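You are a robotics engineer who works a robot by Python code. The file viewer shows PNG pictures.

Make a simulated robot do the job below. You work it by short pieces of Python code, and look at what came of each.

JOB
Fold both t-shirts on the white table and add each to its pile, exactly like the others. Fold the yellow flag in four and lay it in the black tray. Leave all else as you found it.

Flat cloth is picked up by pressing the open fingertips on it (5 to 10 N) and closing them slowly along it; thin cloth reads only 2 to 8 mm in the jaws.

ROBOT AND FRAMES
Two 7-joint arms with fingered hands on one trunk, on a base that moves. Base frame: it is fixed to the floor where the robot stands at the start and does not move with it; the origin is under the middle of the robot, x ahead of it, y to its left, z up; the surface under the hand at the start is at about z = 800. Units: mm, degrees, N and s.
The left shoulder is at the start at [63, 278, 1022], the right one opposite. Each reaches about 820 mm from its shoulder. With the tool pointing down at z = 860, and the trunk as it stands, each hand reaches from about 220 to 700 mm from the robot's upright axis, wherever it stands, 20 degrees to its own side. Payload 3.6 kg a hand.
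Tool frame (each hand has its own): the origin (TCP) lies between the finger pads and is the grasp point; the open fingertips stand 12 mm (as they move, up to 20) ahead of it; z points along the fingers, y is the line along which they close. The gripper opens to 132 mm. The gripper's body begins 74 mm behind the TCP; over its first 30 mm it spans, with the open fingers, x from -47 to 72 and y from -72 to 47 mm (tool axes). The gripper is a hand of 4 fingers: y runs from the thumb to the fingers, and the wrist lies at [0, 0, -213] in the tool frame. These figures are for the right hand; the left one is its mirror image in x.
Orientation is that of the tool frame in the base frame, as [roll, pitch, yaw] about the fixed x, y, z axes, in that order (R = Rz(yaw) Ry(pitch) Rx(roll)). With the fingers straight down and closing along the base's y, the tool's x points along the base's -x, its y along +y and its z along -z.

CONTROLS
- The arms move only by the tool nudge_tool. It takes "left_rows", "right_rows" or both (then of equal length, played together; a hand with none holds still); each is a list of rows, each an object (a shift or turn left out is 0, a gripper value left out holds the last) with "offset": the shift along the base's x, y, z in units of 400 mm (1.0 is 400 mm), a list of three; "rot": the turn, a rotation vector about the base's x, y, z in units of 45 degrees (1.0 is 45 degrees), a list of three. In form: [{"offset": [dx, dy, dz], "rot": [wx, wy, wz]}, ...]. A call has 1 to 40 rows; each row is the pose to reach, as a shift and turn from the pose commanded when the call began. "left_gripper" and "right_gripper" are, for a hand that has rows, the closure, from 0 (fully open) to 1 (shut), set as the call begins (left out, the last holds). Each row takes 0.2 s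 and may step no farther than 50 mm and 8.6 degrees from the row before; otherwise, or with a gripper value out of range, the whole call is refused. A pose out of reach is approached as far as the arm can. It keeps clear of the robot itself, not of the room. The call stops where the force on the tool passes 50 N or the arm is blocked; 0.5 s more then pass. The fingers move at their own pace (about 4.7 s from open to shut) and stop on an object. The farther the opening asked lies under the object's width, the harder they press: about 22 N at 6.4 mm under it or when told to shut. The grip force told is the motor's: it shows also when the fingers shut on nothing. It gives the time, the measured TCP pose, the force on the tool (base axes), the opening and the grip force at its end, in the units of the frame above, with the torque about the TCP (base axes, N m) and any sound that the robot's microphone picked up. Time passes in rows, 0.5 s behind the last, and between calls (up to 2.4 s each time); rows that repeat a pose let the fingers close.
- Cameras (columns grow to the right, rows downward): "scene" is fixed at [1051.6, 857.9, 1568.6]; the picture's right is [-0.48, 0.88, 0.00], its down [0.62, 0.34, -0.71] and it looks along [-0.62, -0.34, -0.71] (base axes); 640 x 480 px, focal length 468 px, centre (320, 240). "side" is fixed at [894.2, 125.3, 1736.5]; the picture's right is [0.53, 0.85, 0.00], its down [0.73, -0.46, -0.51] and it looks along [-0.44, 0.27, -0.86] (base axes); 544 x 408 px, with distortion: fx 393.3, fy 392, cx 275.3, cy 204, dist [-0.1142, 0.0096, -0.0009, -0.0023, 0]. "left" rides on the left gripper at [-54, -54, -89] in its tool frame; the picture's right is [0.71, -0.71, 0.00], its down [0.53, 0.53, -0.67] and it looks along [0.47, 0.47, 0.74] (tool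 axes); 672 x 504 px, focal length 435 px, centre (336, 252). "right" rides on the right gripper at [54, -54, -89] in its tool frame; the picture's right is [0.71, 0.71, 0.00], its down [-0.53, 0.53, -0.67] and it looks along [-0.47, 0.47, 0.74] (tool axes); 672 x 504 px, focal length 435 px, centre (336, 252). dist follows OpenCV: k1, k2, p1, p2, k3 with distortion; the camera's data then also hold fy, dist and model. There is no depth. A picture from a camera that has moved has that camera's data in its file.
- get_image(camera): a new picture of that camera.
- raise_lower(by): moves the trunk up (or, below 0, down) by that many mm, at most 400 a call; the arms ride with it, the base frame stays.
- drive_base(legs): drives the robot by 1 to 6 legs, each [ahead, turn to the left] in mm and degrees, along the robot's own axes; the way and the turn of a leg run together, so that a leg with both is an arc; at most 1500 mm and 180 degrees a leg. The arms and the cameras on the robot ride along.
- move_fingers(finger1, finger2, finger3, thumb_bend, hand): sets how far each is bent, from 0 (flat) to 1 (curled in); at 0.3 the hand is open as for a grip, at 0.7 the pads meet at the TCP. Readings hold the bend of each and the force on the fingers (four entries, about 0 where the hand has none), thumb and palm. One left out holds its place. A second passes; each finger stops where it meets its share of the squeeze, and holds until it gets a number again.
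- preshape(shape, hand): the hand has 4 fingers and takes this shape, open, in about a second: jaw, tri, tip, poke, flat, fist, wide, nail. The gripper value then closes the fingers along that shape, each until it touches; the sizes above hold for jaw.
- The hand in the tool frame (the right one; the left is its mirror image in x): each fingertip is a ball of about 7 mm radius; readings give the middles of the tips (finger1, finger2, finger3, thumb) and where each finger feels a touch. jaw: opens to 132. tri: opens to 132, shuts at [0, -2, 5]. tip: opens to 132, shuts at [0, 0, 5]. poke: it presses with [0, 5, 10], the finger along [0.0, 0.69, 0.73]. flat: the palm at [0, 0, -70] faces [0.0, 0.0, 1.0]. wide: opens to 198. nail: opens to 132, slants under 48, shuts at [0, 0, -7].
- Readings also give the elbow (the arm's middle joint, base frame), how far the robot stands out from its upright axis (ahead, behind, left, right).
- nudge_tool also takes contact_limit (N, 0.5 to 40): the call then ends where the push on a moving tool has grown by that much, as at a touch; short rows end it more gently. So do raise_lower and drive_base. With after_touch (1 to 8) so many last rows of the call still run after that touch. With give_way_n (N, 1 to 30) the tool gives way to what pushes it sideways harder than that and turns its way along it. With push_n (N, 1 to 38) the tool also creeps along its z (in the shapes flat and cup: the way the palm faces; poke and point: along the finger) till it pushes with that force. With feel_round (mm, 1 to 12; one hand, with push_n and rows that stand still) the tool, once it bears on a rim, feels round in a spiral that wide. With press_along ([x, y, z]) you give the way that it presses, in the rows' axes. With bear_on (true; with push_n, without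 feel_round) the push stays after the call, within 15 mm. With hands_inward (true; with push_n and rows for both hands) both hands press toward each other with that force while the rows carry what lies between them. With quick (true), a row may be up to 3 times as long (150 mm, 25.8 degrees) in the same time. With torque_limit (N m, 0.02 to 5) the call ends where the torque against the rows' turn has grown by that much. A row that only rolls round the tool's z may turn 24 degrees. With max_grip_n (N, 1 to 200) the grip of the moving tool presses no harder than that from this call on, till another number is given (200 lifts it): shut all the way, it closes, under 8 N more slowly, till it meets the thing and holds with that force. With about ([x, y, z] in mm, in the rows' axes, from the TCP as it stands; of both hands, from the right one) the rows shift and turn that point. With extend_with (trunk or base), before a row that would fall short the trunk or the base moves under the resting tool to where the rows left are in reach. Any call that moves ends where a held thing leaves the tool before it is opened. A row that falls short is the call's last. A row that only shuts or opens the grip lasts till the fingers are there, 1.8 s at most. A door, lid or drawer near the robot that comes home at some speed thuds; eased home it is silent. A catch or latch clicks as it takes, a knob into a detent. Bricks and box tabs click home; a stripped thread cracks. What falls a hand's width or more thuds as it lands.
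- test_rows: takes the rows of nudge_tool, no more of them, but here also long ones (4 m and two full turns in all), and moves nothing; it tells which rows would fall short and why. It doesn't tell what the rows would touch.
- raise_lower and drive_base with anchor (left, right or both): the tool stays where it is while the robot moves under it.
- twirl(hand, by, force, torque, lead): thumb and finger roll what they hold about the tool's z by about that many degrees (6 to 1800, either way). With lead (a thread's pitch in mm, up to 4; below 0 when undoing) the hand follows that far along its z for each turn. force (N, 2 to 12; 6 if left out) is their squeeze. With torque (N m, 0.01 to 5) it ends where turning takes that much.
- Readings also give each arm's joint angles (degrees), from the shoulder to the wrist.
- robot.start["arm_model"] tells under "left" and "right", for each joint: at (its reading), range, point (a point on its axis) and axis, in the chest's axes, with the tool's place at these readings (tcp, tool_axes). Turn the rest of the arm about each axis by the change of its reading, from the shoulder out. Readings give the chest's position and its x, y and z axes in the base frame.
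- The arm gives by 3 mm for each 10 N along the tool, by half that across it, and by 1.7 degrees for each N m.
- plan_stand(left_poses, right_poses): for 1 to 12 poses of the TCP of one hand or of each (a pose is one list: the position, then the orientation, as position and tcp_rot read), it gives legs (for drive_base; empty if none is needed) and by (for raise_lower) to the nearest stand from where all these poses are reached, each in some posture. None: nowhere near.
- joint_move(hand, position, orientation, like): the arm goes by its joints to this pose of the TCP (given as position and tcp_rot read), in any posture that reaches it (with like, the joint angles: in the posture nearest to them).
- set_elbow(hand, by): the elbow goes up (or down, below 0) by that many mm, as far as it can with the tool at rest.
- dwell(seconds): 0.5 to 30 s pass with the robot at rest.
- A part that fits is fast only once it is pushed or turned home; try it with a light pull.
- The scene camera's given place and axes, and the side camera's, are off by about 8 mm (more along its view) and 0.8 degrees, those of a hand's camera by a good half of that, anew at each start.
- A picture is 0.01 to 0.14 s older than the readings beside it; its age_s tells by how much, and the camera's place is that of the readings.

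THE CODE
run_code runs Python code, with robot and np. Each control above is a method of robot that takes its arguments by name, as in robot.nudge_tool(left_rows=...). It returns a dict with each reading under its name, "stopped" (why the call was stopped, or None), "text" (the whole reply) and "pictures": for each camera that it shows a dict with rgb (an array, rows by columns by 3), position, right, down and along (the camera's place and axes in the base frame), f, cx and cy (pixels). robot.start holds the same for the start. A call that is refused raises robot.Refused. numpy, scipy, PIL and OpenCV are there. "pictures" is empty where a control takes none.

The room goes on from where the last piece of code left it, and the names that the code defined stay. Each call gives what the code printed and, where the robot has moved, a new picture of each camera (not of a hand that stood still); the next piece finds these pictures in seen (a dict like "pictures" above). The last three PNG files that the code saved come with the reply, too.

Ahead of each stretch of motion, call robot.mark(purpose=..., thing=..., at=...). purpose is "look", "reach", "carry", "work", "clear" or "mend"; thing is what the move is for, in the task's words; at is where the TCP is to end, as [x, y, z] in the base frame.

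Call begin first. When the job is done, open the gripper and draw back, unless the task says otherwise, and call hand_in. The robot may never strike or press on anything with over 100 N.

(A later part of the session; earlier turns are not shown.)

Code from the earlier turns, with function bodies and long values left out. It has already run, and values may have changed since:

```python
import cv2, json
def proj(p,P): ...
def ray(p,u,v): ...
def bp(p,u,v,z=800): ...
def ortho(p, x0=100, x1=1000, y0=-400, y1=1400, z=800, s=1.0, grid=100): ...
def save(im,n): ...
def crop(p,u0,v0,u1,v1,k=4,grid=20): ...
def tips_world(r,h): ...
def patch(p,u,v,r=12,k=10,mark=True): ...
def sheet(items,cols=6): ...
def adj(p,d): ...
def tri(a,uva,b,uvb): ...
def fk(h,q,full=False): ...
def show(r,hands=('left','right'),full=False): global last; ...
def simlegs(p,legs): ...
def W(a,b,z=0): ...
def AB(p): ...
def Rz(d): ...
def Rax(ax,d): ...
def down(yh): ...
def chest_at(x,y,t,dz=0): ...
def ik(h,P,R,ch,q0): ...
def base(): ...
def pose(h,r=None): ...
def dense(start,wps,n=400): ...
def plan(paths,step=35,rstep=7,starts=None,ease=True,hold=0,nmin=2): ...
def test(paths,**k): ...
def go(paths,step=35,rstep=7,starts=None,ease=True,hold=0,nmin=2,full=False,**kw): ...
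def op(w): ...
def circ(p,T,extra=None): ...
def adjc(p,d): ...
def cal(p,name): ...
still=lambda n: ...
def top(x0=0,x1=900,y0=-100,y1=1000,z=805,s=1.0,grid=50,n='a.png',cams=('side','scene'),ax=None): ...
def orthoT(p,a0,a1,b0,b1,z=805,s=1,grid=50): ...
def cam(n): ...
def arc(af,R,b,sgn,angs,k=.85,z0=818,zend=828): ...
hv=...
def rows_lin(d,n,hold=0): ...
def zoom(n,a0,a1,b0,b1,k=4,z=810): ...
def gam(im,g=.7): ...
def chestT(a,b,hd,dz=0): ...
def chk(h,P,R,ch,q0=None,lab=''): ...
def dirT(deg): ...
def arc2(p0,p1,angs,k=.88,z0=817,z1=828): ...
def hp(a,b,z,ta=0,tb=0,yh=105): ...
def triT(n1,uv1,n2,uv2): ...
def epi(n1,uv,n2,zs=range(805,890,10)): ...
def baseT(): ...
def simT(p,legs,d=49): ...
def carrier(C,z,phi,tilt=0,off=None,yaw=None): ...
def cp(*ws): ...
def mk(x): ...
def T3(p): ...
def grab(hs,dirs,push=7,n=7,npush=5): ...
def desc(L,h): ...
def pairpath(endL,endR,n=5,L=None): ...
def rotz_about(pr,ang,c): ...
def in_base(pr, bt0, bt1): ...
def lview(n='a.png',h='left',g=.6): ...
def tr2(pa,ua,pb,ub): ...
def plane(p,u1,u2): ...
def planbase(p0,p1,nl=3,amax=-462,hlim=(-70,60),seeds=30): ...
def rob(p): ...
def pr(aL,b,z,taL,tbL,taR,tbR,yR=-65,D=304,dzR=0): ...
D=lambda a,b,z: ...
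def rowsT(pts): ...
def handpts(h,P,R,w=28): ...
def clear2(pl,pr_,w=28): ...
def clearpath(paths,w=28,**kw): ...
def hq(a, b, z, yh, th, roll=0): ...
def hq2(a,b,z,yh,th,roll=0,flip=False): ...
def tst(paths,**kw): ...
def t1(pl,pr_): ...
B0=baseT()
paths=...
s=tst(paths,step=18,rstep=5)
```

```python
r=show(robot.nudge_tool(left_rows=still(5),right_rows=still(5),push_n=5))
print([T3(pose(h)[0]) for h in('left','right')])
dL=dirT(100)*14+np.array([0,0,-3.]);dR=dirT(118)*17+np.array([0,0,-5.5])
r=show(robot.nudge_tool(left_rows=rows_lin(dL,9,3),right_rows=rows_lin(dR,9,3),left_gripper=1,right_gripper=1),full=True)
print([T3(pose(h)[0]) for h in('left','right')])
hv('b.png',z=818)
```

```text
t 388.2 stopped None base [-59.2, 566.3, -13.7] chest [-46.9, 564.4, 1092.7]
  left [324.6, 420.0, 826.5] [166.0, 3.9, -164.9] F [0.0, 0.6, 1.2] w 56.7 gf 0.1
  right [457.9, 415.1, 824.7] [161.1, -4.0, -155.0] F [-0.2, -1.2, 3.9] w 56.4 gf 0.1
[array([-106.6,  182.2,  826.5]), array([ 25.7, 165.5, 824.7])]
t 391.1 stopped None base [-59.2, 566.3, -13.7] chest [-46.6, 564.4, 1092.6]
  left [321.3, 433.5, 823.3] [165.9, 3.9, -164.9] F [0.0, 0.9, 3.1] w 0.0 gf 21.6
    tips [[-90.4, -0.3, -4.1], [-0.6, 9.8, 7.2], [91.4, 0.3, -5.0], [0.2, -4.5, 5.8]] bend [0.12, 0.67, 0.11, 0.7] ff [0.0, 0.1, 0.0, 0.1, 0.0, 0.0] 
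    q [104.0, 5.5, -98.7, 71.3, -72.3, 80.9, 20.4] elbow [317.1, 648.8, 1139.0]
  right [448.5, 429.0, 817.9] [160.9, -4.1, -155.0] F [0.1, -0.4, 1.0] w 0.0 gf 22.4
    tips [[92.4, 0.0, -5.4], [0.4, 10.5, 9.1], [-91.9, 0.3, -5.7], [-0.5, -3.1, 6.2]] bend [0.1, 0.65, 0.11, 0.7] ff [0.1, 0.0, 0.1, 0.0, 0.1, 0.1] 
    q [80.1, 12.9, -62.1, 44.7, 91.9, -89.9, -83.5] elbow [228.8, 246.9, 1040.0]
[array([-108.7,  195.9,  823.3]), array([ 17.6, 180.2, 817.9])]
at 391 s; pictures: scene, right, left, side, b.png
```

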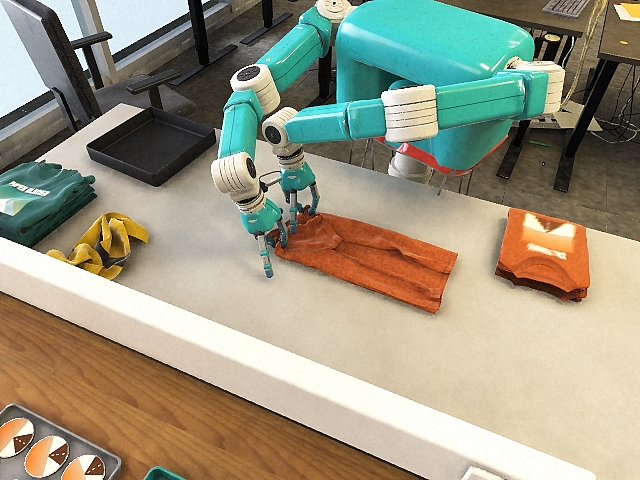

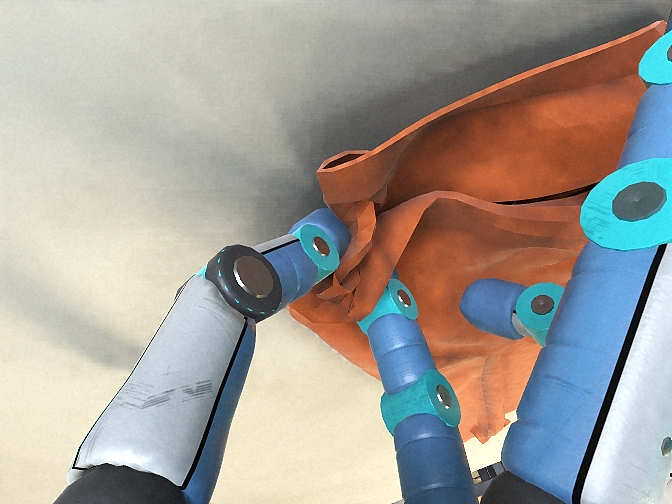

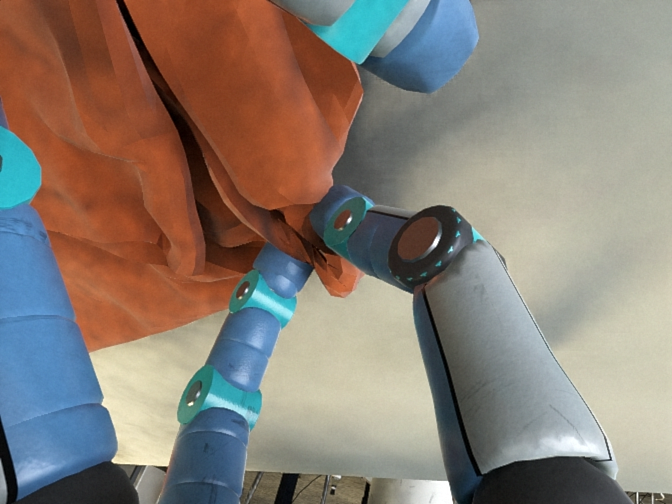

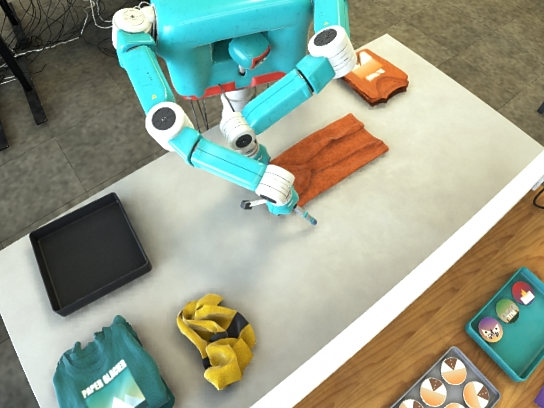

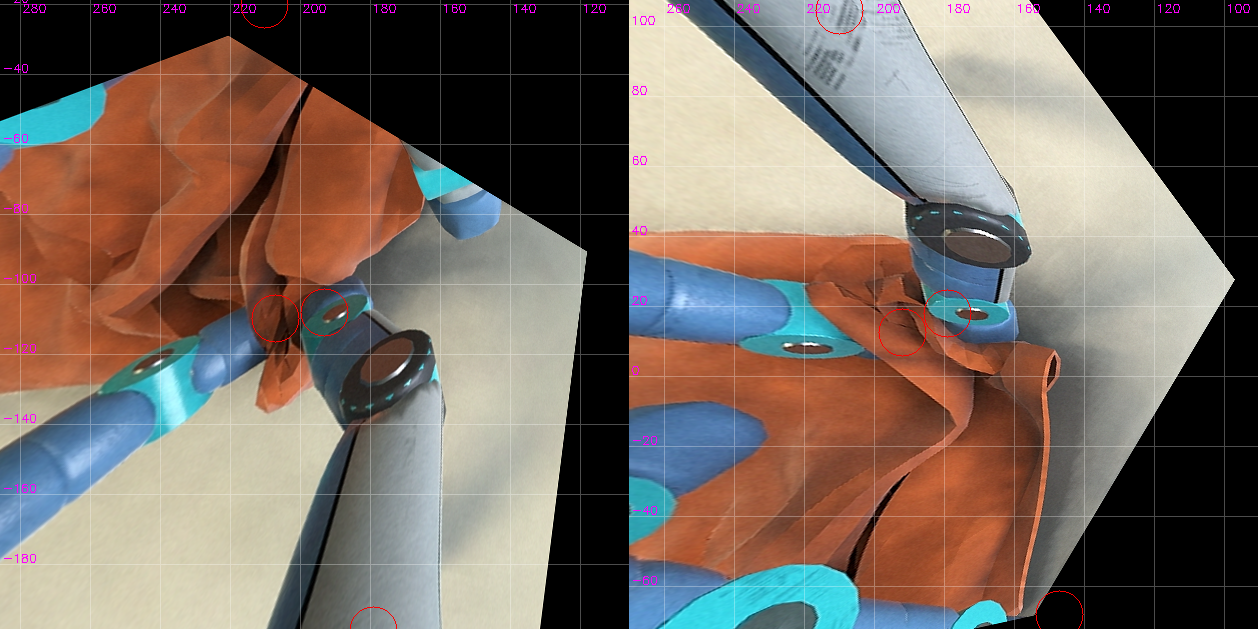

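```python
def hf(t,thl,thr,bl=(196,468),br=(180,476),k=.92,zend=(842,842)):
    f=(1-np.cos(np.radians(t)))/2;s=np.sin(np.radians(t))
    return {'left':hq(-109,bl[0]+(bl[1]-bl[0])*f,823+(zend[0]-823)*f+k*(bl[1]-bl[0])/2*s,100,thl,-4),'right':hq(18+3*f,br[0]+(br[1]-br[0])*f,819+(zend[1]-819)*f+k*(br[1]-br[0])/2*s,110,thr,3)}
B0=baseT();B1=simT(B0,[[0,45]]);print(B1)
for t,thl,thr in[(90,0,8),(90,5,15),(100,0,12),(100,5,18),(105,0,15),(110,0,18),(110,5,20)]:
    w=hf(t,thl,thr)
    print(t,thl,thr,clear2(w['left'],w['right'],8),tst(cp(hf(30,12,18),hf(60,8,17),w)),'|| after:',t1(in_base(w['left'],B1,B0),in_base(w['right'],B1,B0)))
for th in(-15,-22,-30):
    w=hf(180,th,th);print(th,clear2(w['left'],w['right'],8),t1(in_base(w['left'],B1,B0),in_base(w['right'],B1,B0)))
```

```text
[-473.47984637  324.57519415   26.2       ]
90 0 8 11 right hand would fall short: row 7, 8 (row 7: the arm would meet the robot's body; short by 15.0 mm and 2.0 degrees; no clear posture reaches the last || after: l:e robot's body9.0
90 5 15 9 right hand would fall short: row 7, 8 (row 7: the arm would meet the robot's body; short by 10.0 mm and 0.0 degrees; no clear posture reaches the last || after: l:e robot's body21.0
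100 0 12 11 right hand would fall short: row 8, 9 (row 8: the arm would meet the robot's body; short by 36.0 mm and 2.0 degrees; no clear posture reaches the last || after: OK
100 5 18 10 right hand would fall short: row 8, 9 (row 8: the arm would meet the robot's body; short by 32.0 mm and 0.0 degrees; no clear posture reaches the last || after: l:e robot's body19.0
105 0 15 12 right hand would fall short: row 7, 8, 9 (row 7: the arm would meet the robot's body; short by 10.0 mm and 0.0 degrees; no clear posture reaches the l || after: OK
110 0 18 13 right hand would fall short: row 7, 8, 9 (row 7: the arm would meet the robot's body; short by 17.0 mm and 0.0 degrees; no clear posture reaches the l || after: OK
110 5 20 11 right hand would fall short: row 7, 8, 9 (row 7: the arm would meet the robot's body; short by 16.0 mm and 0.0 degrees; no clear posture reaches the l || after: OK
-15 -5 OK
-22 -6 OK
-30 -8 OK
at 391 s; pictures: scene, side
```

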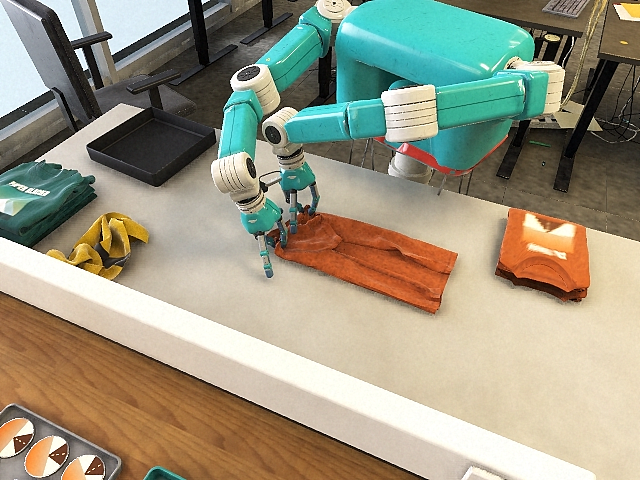

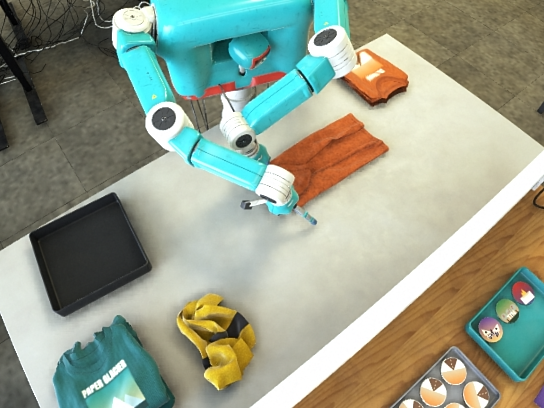

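```python
def hf(t,thl,thr,bl=(196,468),br=(180,472),k=.92,zend=(842,842),dy=(6,4)):
    f=(1-np.cos(np.radians(t)))/2;s=np.sin(np.radians(t))
    return {'left':hq(-109-1*f,bl[0]+(bl[1]-bl[0])*f,823+(zend[0]-823)*f+k*(bl[1]-bl[0])/2*s,100+dy[0]*f,thl,-4-2*f),'right':hq(18+5*f,br[0]+(br[1]-br[0])*f,819+(zend[1]-819)*f+k*(br[1]-br[0])/2*s,110+dy[1]*f,thr,3+2*f)}
for dy in[(0,0),(4,0),(8,0),(8,4),(12,4),(8,8),(14,8),(4,8)]:
    w=hf(180,-28,-28,dy=dy);w2=hf(130,-12,-12,dy=dy);print(dy,clear2(w['left'],w['right'],8),clear2(w['left'],w['right'],30),clear2(w2['left'],w2['right'],8))
B1=simT(B0,[[0,24]]);B2=simT(B0,[[0,47]]);print(B1,B2)
def tb_(w,B): return t1(in_base(w['left'],B,B0),in_base(w['right'],B,B0))
for t,th in[(60,8),(70,6),(78,4)]:
    w=hf(t,th,th+6);print(t,tst(cp(hf(30,12,18),w)),tb_(w,B1))
for t,th in[(110,-5),(120,-8),(130,-12)]:
    w=hf(t,th,th);print(t,tb_(w,B1),tb_(w,B2))
for th in(-25,-32,-38): print(th,tb_(hf(180,th,th),B2))
```

```text
(0, 0) 3 3 6
(4, 0) 4 4 6
(8, 0) 6 6 6
(8, 4) 8 9 10
(12, 4) 9 11 10
(8, 8) 5 10 10
(14, 8) 7 6 12
(4, 8) 6 10 10
[-478.31252179  341.7679845     5.2       ] [-472.69805541  323.05399346   28.2       ]
60 OK l:e robot's body11.0
70 OK OK
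78 right hand would fall short: row 7 (row 7: the arm would meet the robot's body; short by 7.0 mm and 0.0 degrees; no clear posture reaches the last pos OK
110 OK OK
120 OK OK
130 OK OK
-25 OK
-32 OK
-38 OK
at 391 s; pictures: scene, side
```

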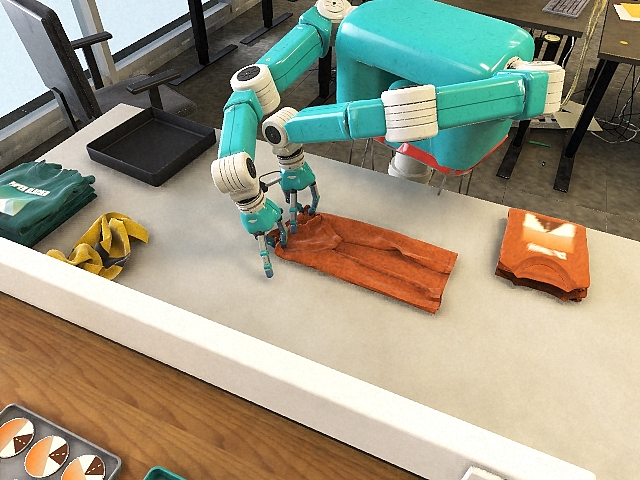

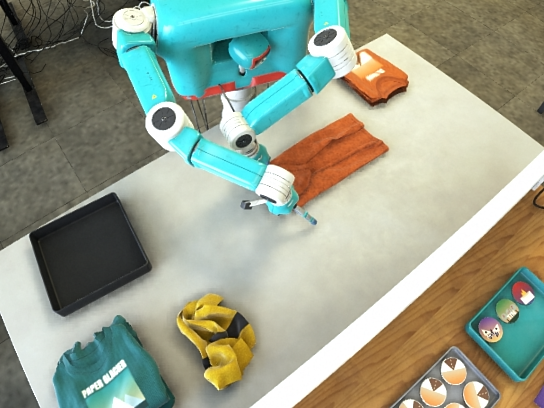

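```python
DY=(10,4)
p1=cp(hf(22,12,18,dy=DY),hf(48,8,15,dy=DY),hf(72,2,10,dy=DY));print(clearpath(p1,w=8,step=22,rstep=5));s=tst(p1,step=22,rstep=5);print(s)
if s=='OK':
    robot.mark(purpose='work',thing='orange t-shirt',at=W(23,472,842).tolist())
    r=go(p1,step=22,rstep=5)
    save(np.hstack([crop(cam('scene'),260,140,480,330,4),cv2.resize(cam('right')['rgb'],(1013,760))]),'a.png')
```

```text
[8, 7, 7, 7, 6, 7, 7, 8, 9, 9]
OK
t 393.6 stopped None base [-59.2, 566.3, -13.7] chest [-46.4, 564.6, 1092.6]
  left [312.6, 527.6, 948.5] [178.2, 4.8, -161.3] F [-0.5, 0.7, 0.5] w 0.0 gf 21.8
  right [441.5, 530.1, 954.2] [170.1, -3.7, -153.3] F [-0.1, 0.1, -0.4] w 0.0 gf 21.8
  >> ["left joints allow a turn about the tool's z of: [210.0, -190.0]", "right joints allow a turn about the tool's z of: [240.0, -100.0]"]
at 394 s; pictures: scene, right, left, side, a.png
```

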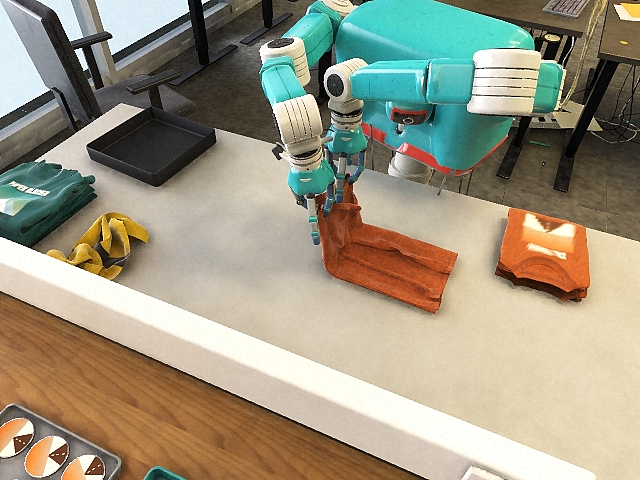

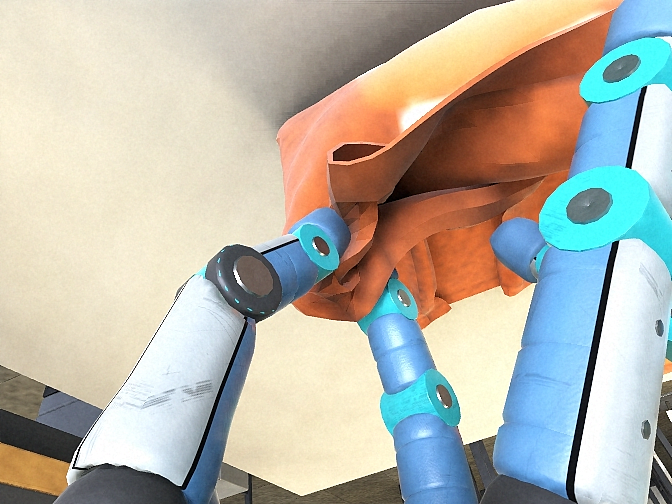

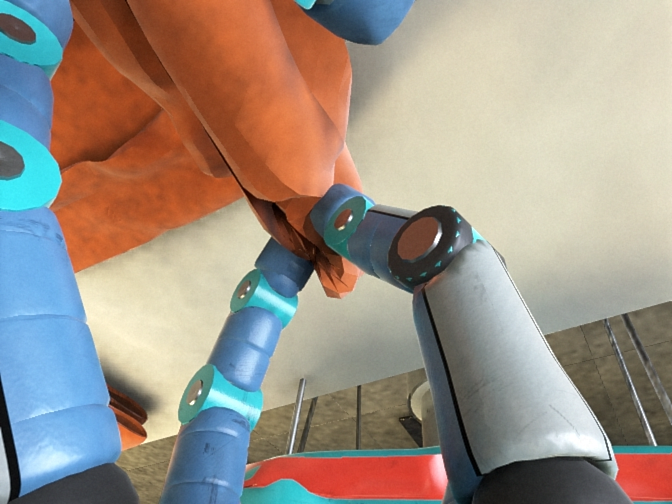

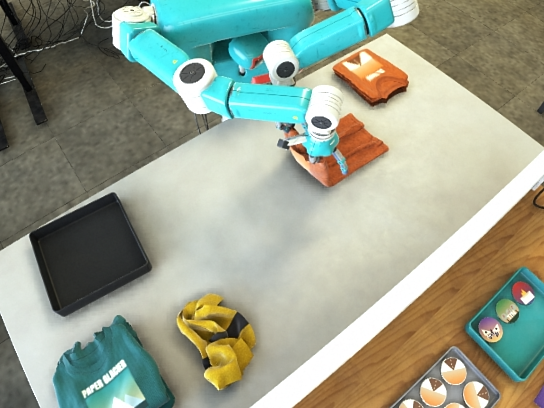

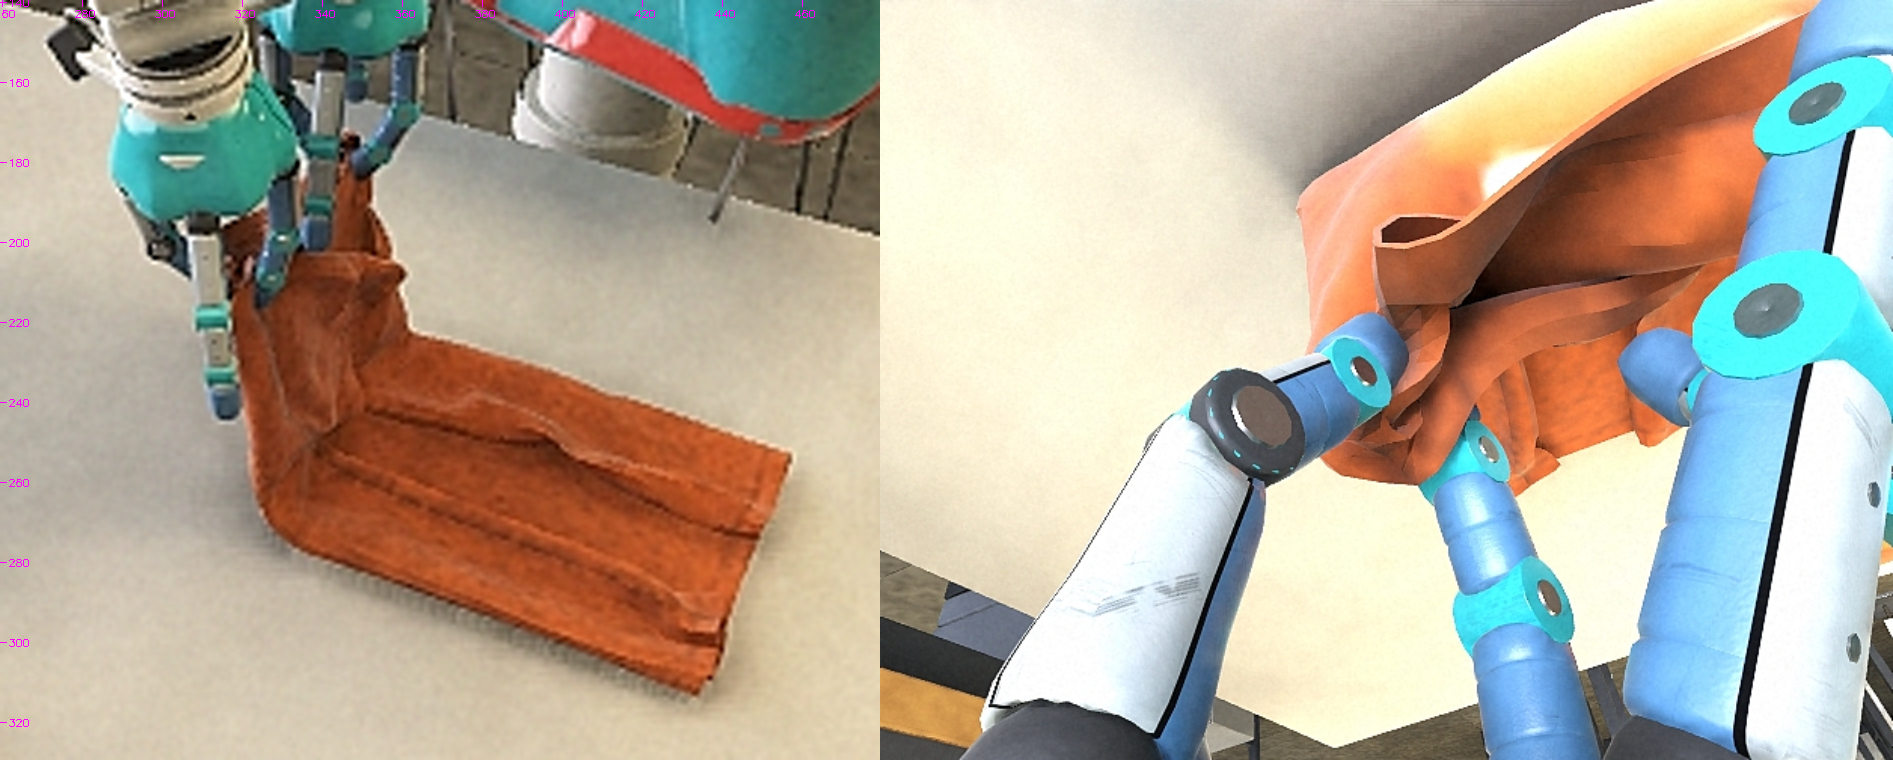

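```python
r=show(robot.drive_base(legs=[[0,25]],anchor='both'));print(baseT(),[T3(pose(h)[0]) for h in('left','right')])
p2=cp(hf(95,-4,0,dy=DY),hf(118,-10,-10,dy=DY));print(clearpath(p2,w=8,step=22,rstep=5));s=tst(p2,step=22,rstep=5);print(s)
if s=='OK':
    r=go(p2,step=22,rstep=5)
    r=show(robot.drive_base(legs=[[0,24]],anchor='both'));print(baseT(),[T3(pose(h)[0]) for h in('left','right')])
    save(np.hstack([crop(cam('scene'),290,140,510,330,4),cv2.resize(crop(cam('side'),270,80,410,200,6),(887,760))]),'a.png')
```

```text
t 398.9 stopped None base [-52.9, 544.3, 8.8] chest [-44.1, 545.8, 1091.1]
  left [311.0, 526.0, 947.7] [178.0, 4.8, -161.4] F [0.3, 1.2, 0.0] w 0.0 gf 22.0
  right [440.2, 527.9, 954.1] [170.0, -3.8, -153.5] F [-0.4, 0.3, -0.2] w 0.0 gf 21.6
[-471.6  339.6    3.7] [array([-110.7,  289. ,  947.7]), array([ 18.1, 279.4, 954.1])]
[9, 10, 12, 13, 12, 10, 10]
OK
t 401.0 stopped None base [-52.9, 544.3, 8.8] chest [-44.2, 546.0, 1091.1]
  left [301.7, 633.2, 947.8] [-170.2, 5.6, -157.6] F [-0.2, 0.8, -0.1] w 0.0 gf 22.7
  right [433.4, 643.2, 955.0] [-169.9, -4.5, -152.2] F [-0.5, 0.2, 0.1] w 0.0 gf 22.6
  >> ["left joints allow a turn about the tool's z of: [190.0, -150.0]", "right joints allow a turn about the tool's z of: [220.0, -120.0]"]
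t 405.6 stopped None base [-45.5, 521.6, 32.5] chest [-35.2, 529.6, 1091.5]
  left [300.8, 631.8, 947.8] [-170.0, 5.4, -157.4] F [0.4, 1.7, -1.0] w 0.0 gf 21.8
  right [431.6, 642.6, 954.3] [-169.9, -4.5, -151.7] F [-0.8, 0.1, -0.4] w 0.0 gf 21.9
[-466.2  316.3   27.4] [array([-111.5,  395.3,  947.8]), array([ 19.7, 394.4, 954.3])]
at 406 s; pictures: scene, right, left, side, a.png
```

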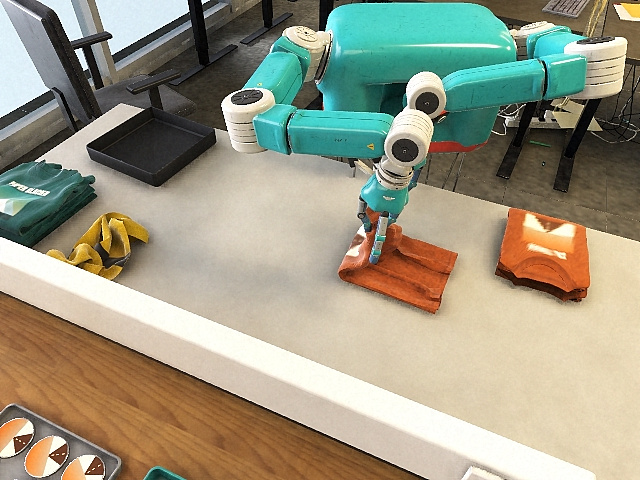

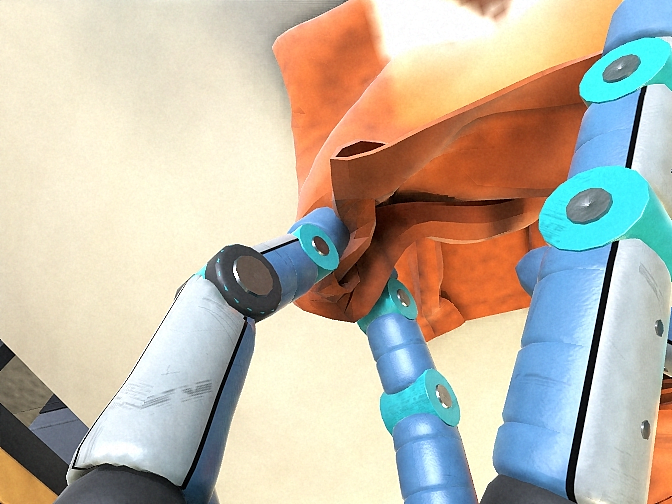

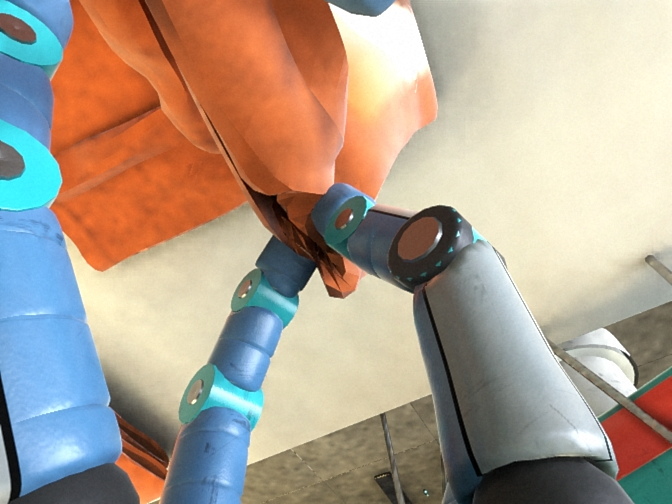

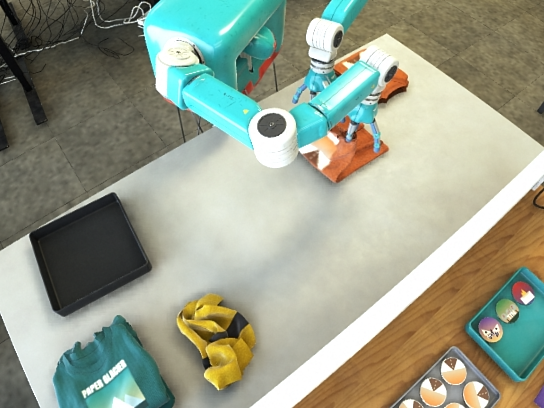

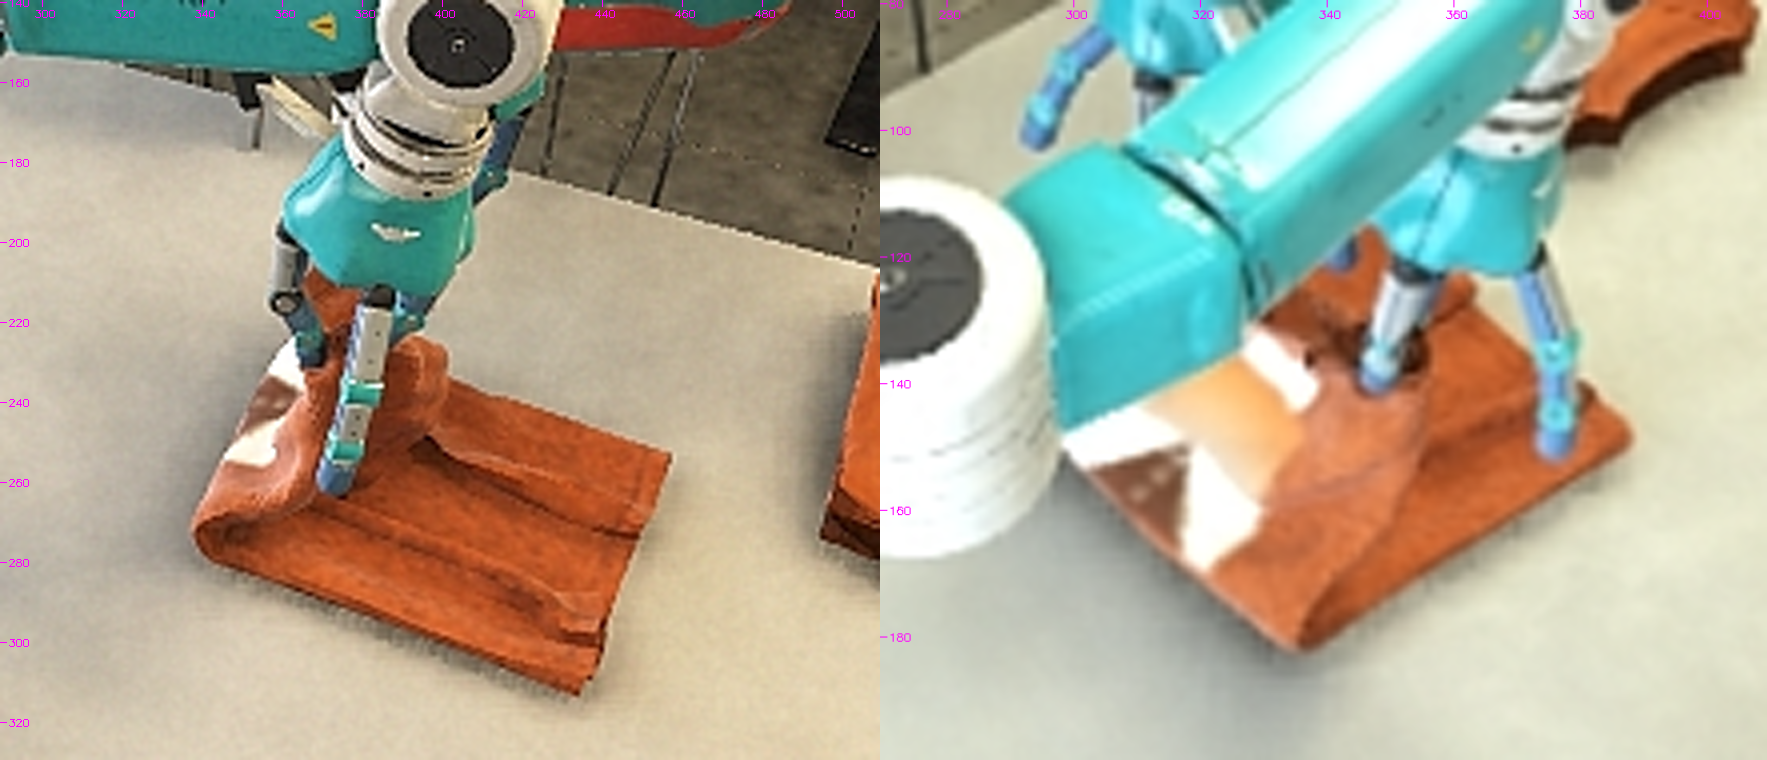

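```python
print(triT('scene',(338,272),'side',(335,181)))
p3=cp(hf(135,-20,-20,dy=DY),hf(158,-30,-30,dy=DY),hf(180,-37,-37,dy=DY,zend=(848,848)));print(clearpath(p3,w=8,step=20,rstep=5));s=tst(p3,step=20,rstep=5);print(s)
if s=='OK':
    r=go(p3,step=20,rstep=5);print([T3(pose(h)[0]) for h in('left','right')])
    save(np.hstack([crop(cam('scene'),310,170,510,330,4),cv2.resize(crop(cam('side'),280,90,410,200,6),(756,640))]),'a.png')
    ims=[orthoT(cam(c),-170,90,300,600,815,2.2,20) for c in('side','scene')]
    save(np.hstack(ims),'b.png')
```

```text
(array([ 43.7, 341.8, 823.2]), np.float64(0.9))
[9, 10, 9, 8, 8, 8, 8, 8]
OK
t 407.7 stopped None base [-45.5, 521.6, 32.5] chest [-35.5, 529.4, 1091.9]
  left [295.3, 704.7, 847.9] [-143.0, 6.0, -154.6] F [0.4, 1.3, -1.2] w 0.0 gf 22.4
  right [427.1, 720.3, 848.4] [-143.0, -4.9, -150.7] F [-0.9, 0.3, 0.8] w 0.0 gf 21.1
  >> ["left joints allow a turn about the tool's z of: [160.0, -190.0]", "right joints allow a turn about the tool's z of: [200.0, -140.0]"]
[array([-110.5,  468.4,  847.9]), array([ 22.2, 472.2, 848.4])]
at 408 s; pictures: scene, right, left, side, a.png, b.png
```

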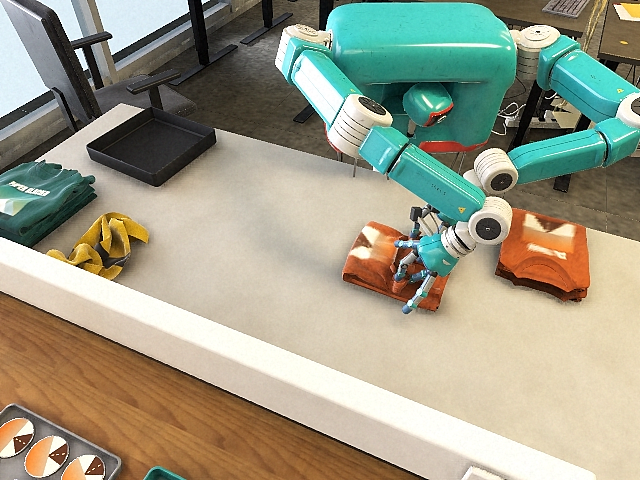

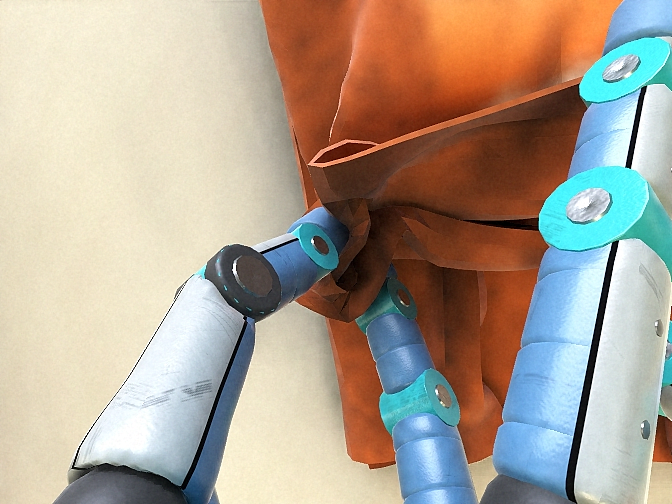

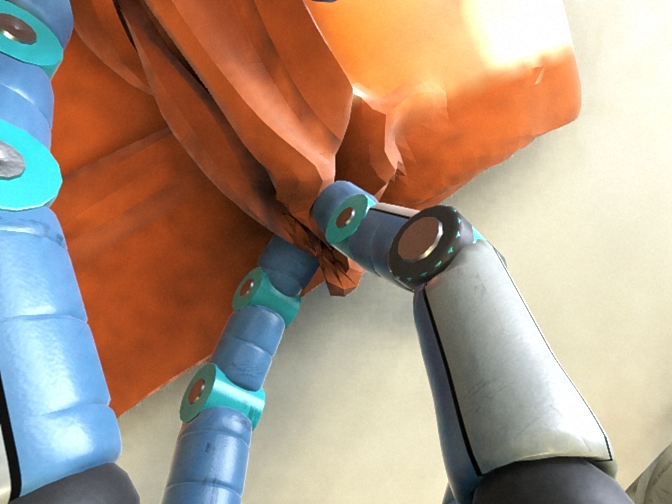

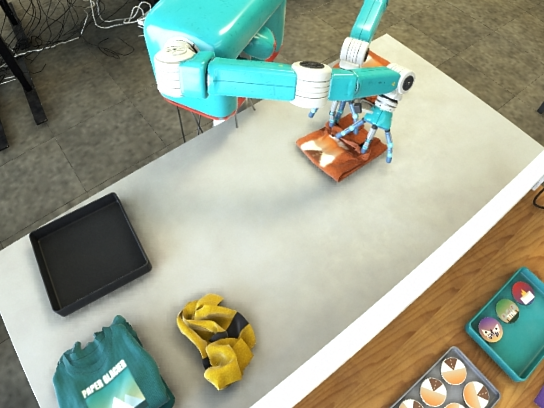

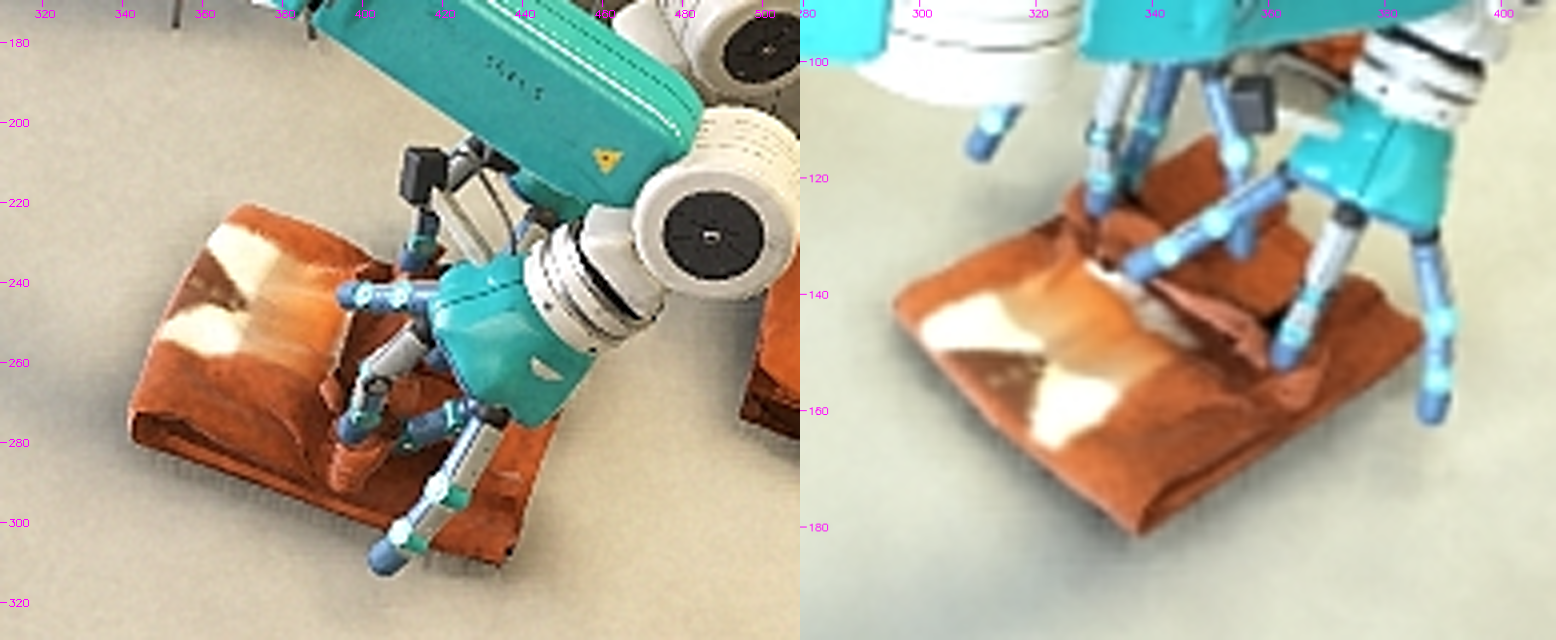

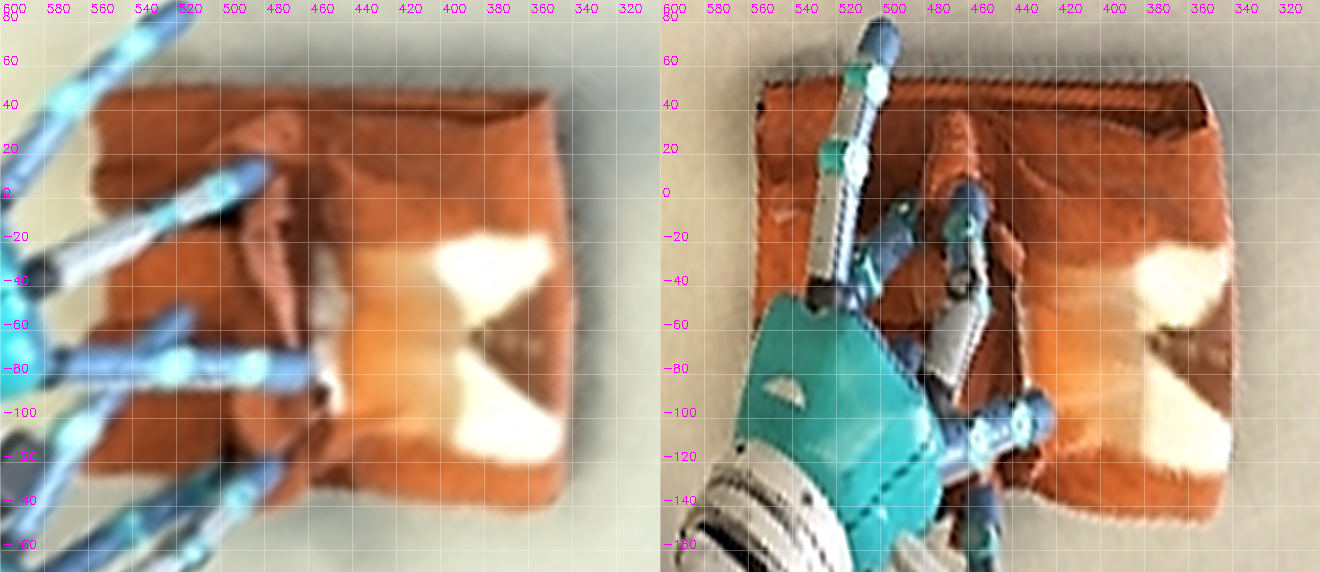

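```python
def pair(b,z,th,al=-110,ar=23,db=4,yl=110,yr=114,rl=-6,rr=5): return {'left':hq(al,b,z,yl,th,rl),'right':hq(ar,b+db,z,yr,th,rr)}
pA=cp(pair(472,847,-28),pair(478,846,-16),pair(484,845,-6))
print(clearpath(pA,w=28,step=8,rstep=4),tst(pA,step=8,rstep=4))
r=go(pA,step=8,rstep=4,left_gripper=op(46),right_gripper=op(46))
pB=cp(pair(520,845,-2),pair(556,846,0))
print(clearpath(pB,w=30,step=14,rstep=4));s=tst(pB,step=14,rstep=4);print(s)
print([T3(t).round() for t in tips_world(last,'left')],[T3(t).round() for t in tips_world(last,'right')])
save(np.hstack([crop(cam('scene'),310,170,510,330,4),cv2.resize(crop(cam('side'),280,90,410,200,6),(756,640))]),'a.png')
```

```text
[9, 10, 10, 10, 10, 10, 11, 11, 11] OK
t 409.9 stopped None base [-45.5, 521.6, 32.5] chest [-35.4, 529.7, 1091.7]
  left [294.2, 720.2, 845.2] [-174.1, 5.9, -155.2] F [0.0, 1.8, -0.5] w 48.3 gf 0.1
  right [426.9, 736.4, 845.2] [-174.0, -5.2, -150.8] F [-0.5, 0.1, 0.1] w 46.5 gf 0.1
  >> ["left joints allow a turn about the tool's z of: [170.0, -170.0]", "right joints allow a turn about the tool's z of: [200.0, -140.0]"]
[11, 11, 11, 10, 10, 10, 10]
OK
[array([-22., 516., 864.]), array([-119.,  511.,  837.]), array([-196.,  454.,  841.]), array([-100.,  456.,  844.])] [array([-63., 450., 863.]), array([ 11., 514., 838.]), array([111., 529., 845.]), array([ 35., 460., 843.])]
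at 410 s; pictures: scene, right, left, side, a.png
```

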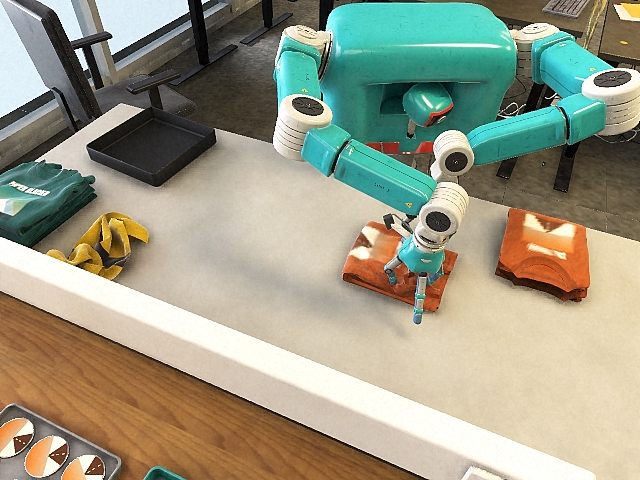

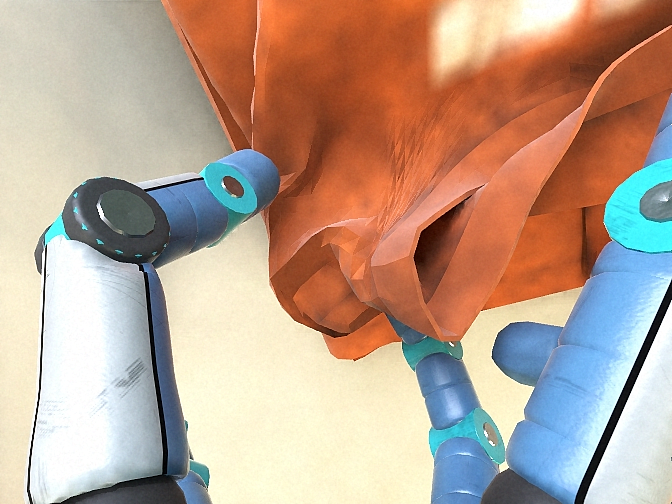

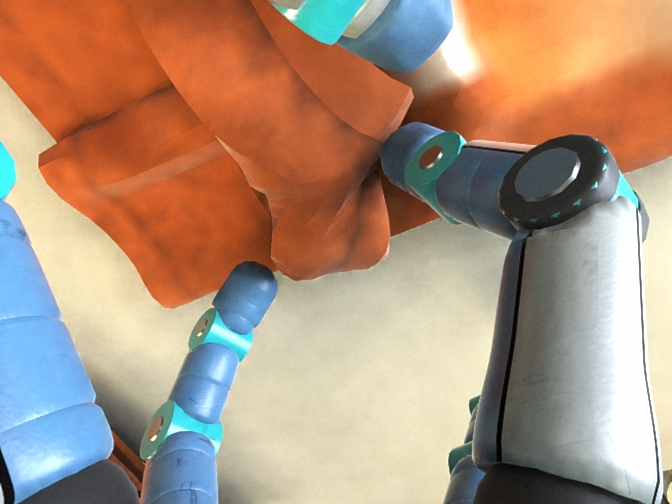

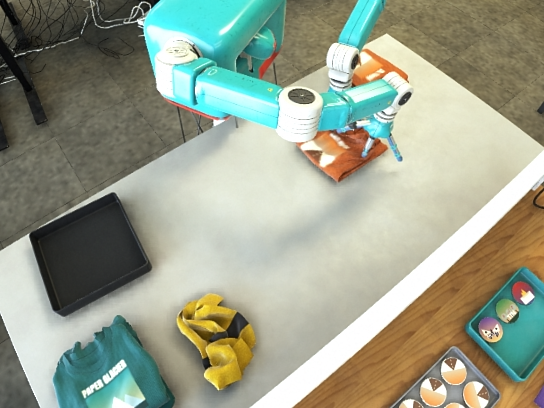

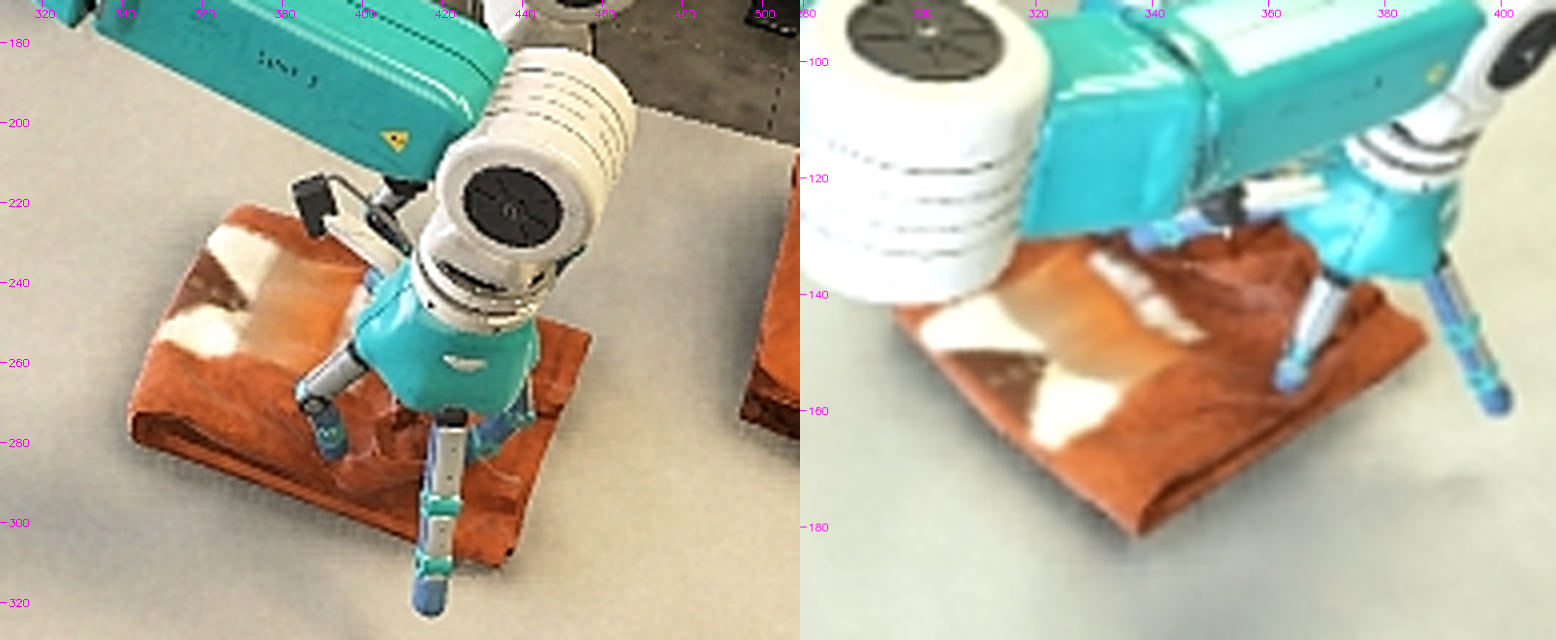

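```python
pB=cp(pair(520,842,-3,al=-112,ar=18),pair(562,843,-2,al=-113,ar=18),pair(580,862,-2,al=-113,ar=20))
print(clearpath(pB,w=30,step=14,rstep=4));s=tst(pB,step=14,rstep=4);print(s)
if s=='OK':
    r=go(pB,step=14,rstep=4)
    save(np.hstack([crop(cam('scene'),310,170,510,330,4),cv2.resize(crop(cam('side'),280,90,410,200,6),(756,640))]),'a.png')
    ims=[orthoT(cam(c),-170,90,400,620,825,2.6,20) for c in('left','right','side')]
    save(np.hstack(ims),'b.png')
```

```text
[10, 9, 8, 8, 8, 8, 9, 10, 10]
OK
t 412.2 stopped None base [-45.5, 521.6, 32.5] chest [-35.2, 529.6, 1089.3]
  left [283.2, 815.4, 861.5] [-177.7, 5.9, -154.8] F [0.0, 1.7, -0.6] w 48.3 gf 0.0
  right [414.9, 830.8, 861.4] [-177.8, -5.0, -151.0] F [-0.5, 0.2, -0.3] w 46.5 gf 0.1
  >> ["left joints allow a turn about the tool's z of: [160.0, -180.0]", "right joints allow a turn about the tool's z of: [210.0, -130.0]"]
at 412 s; pictures: scene, right, left, side, a.png, b.png
```

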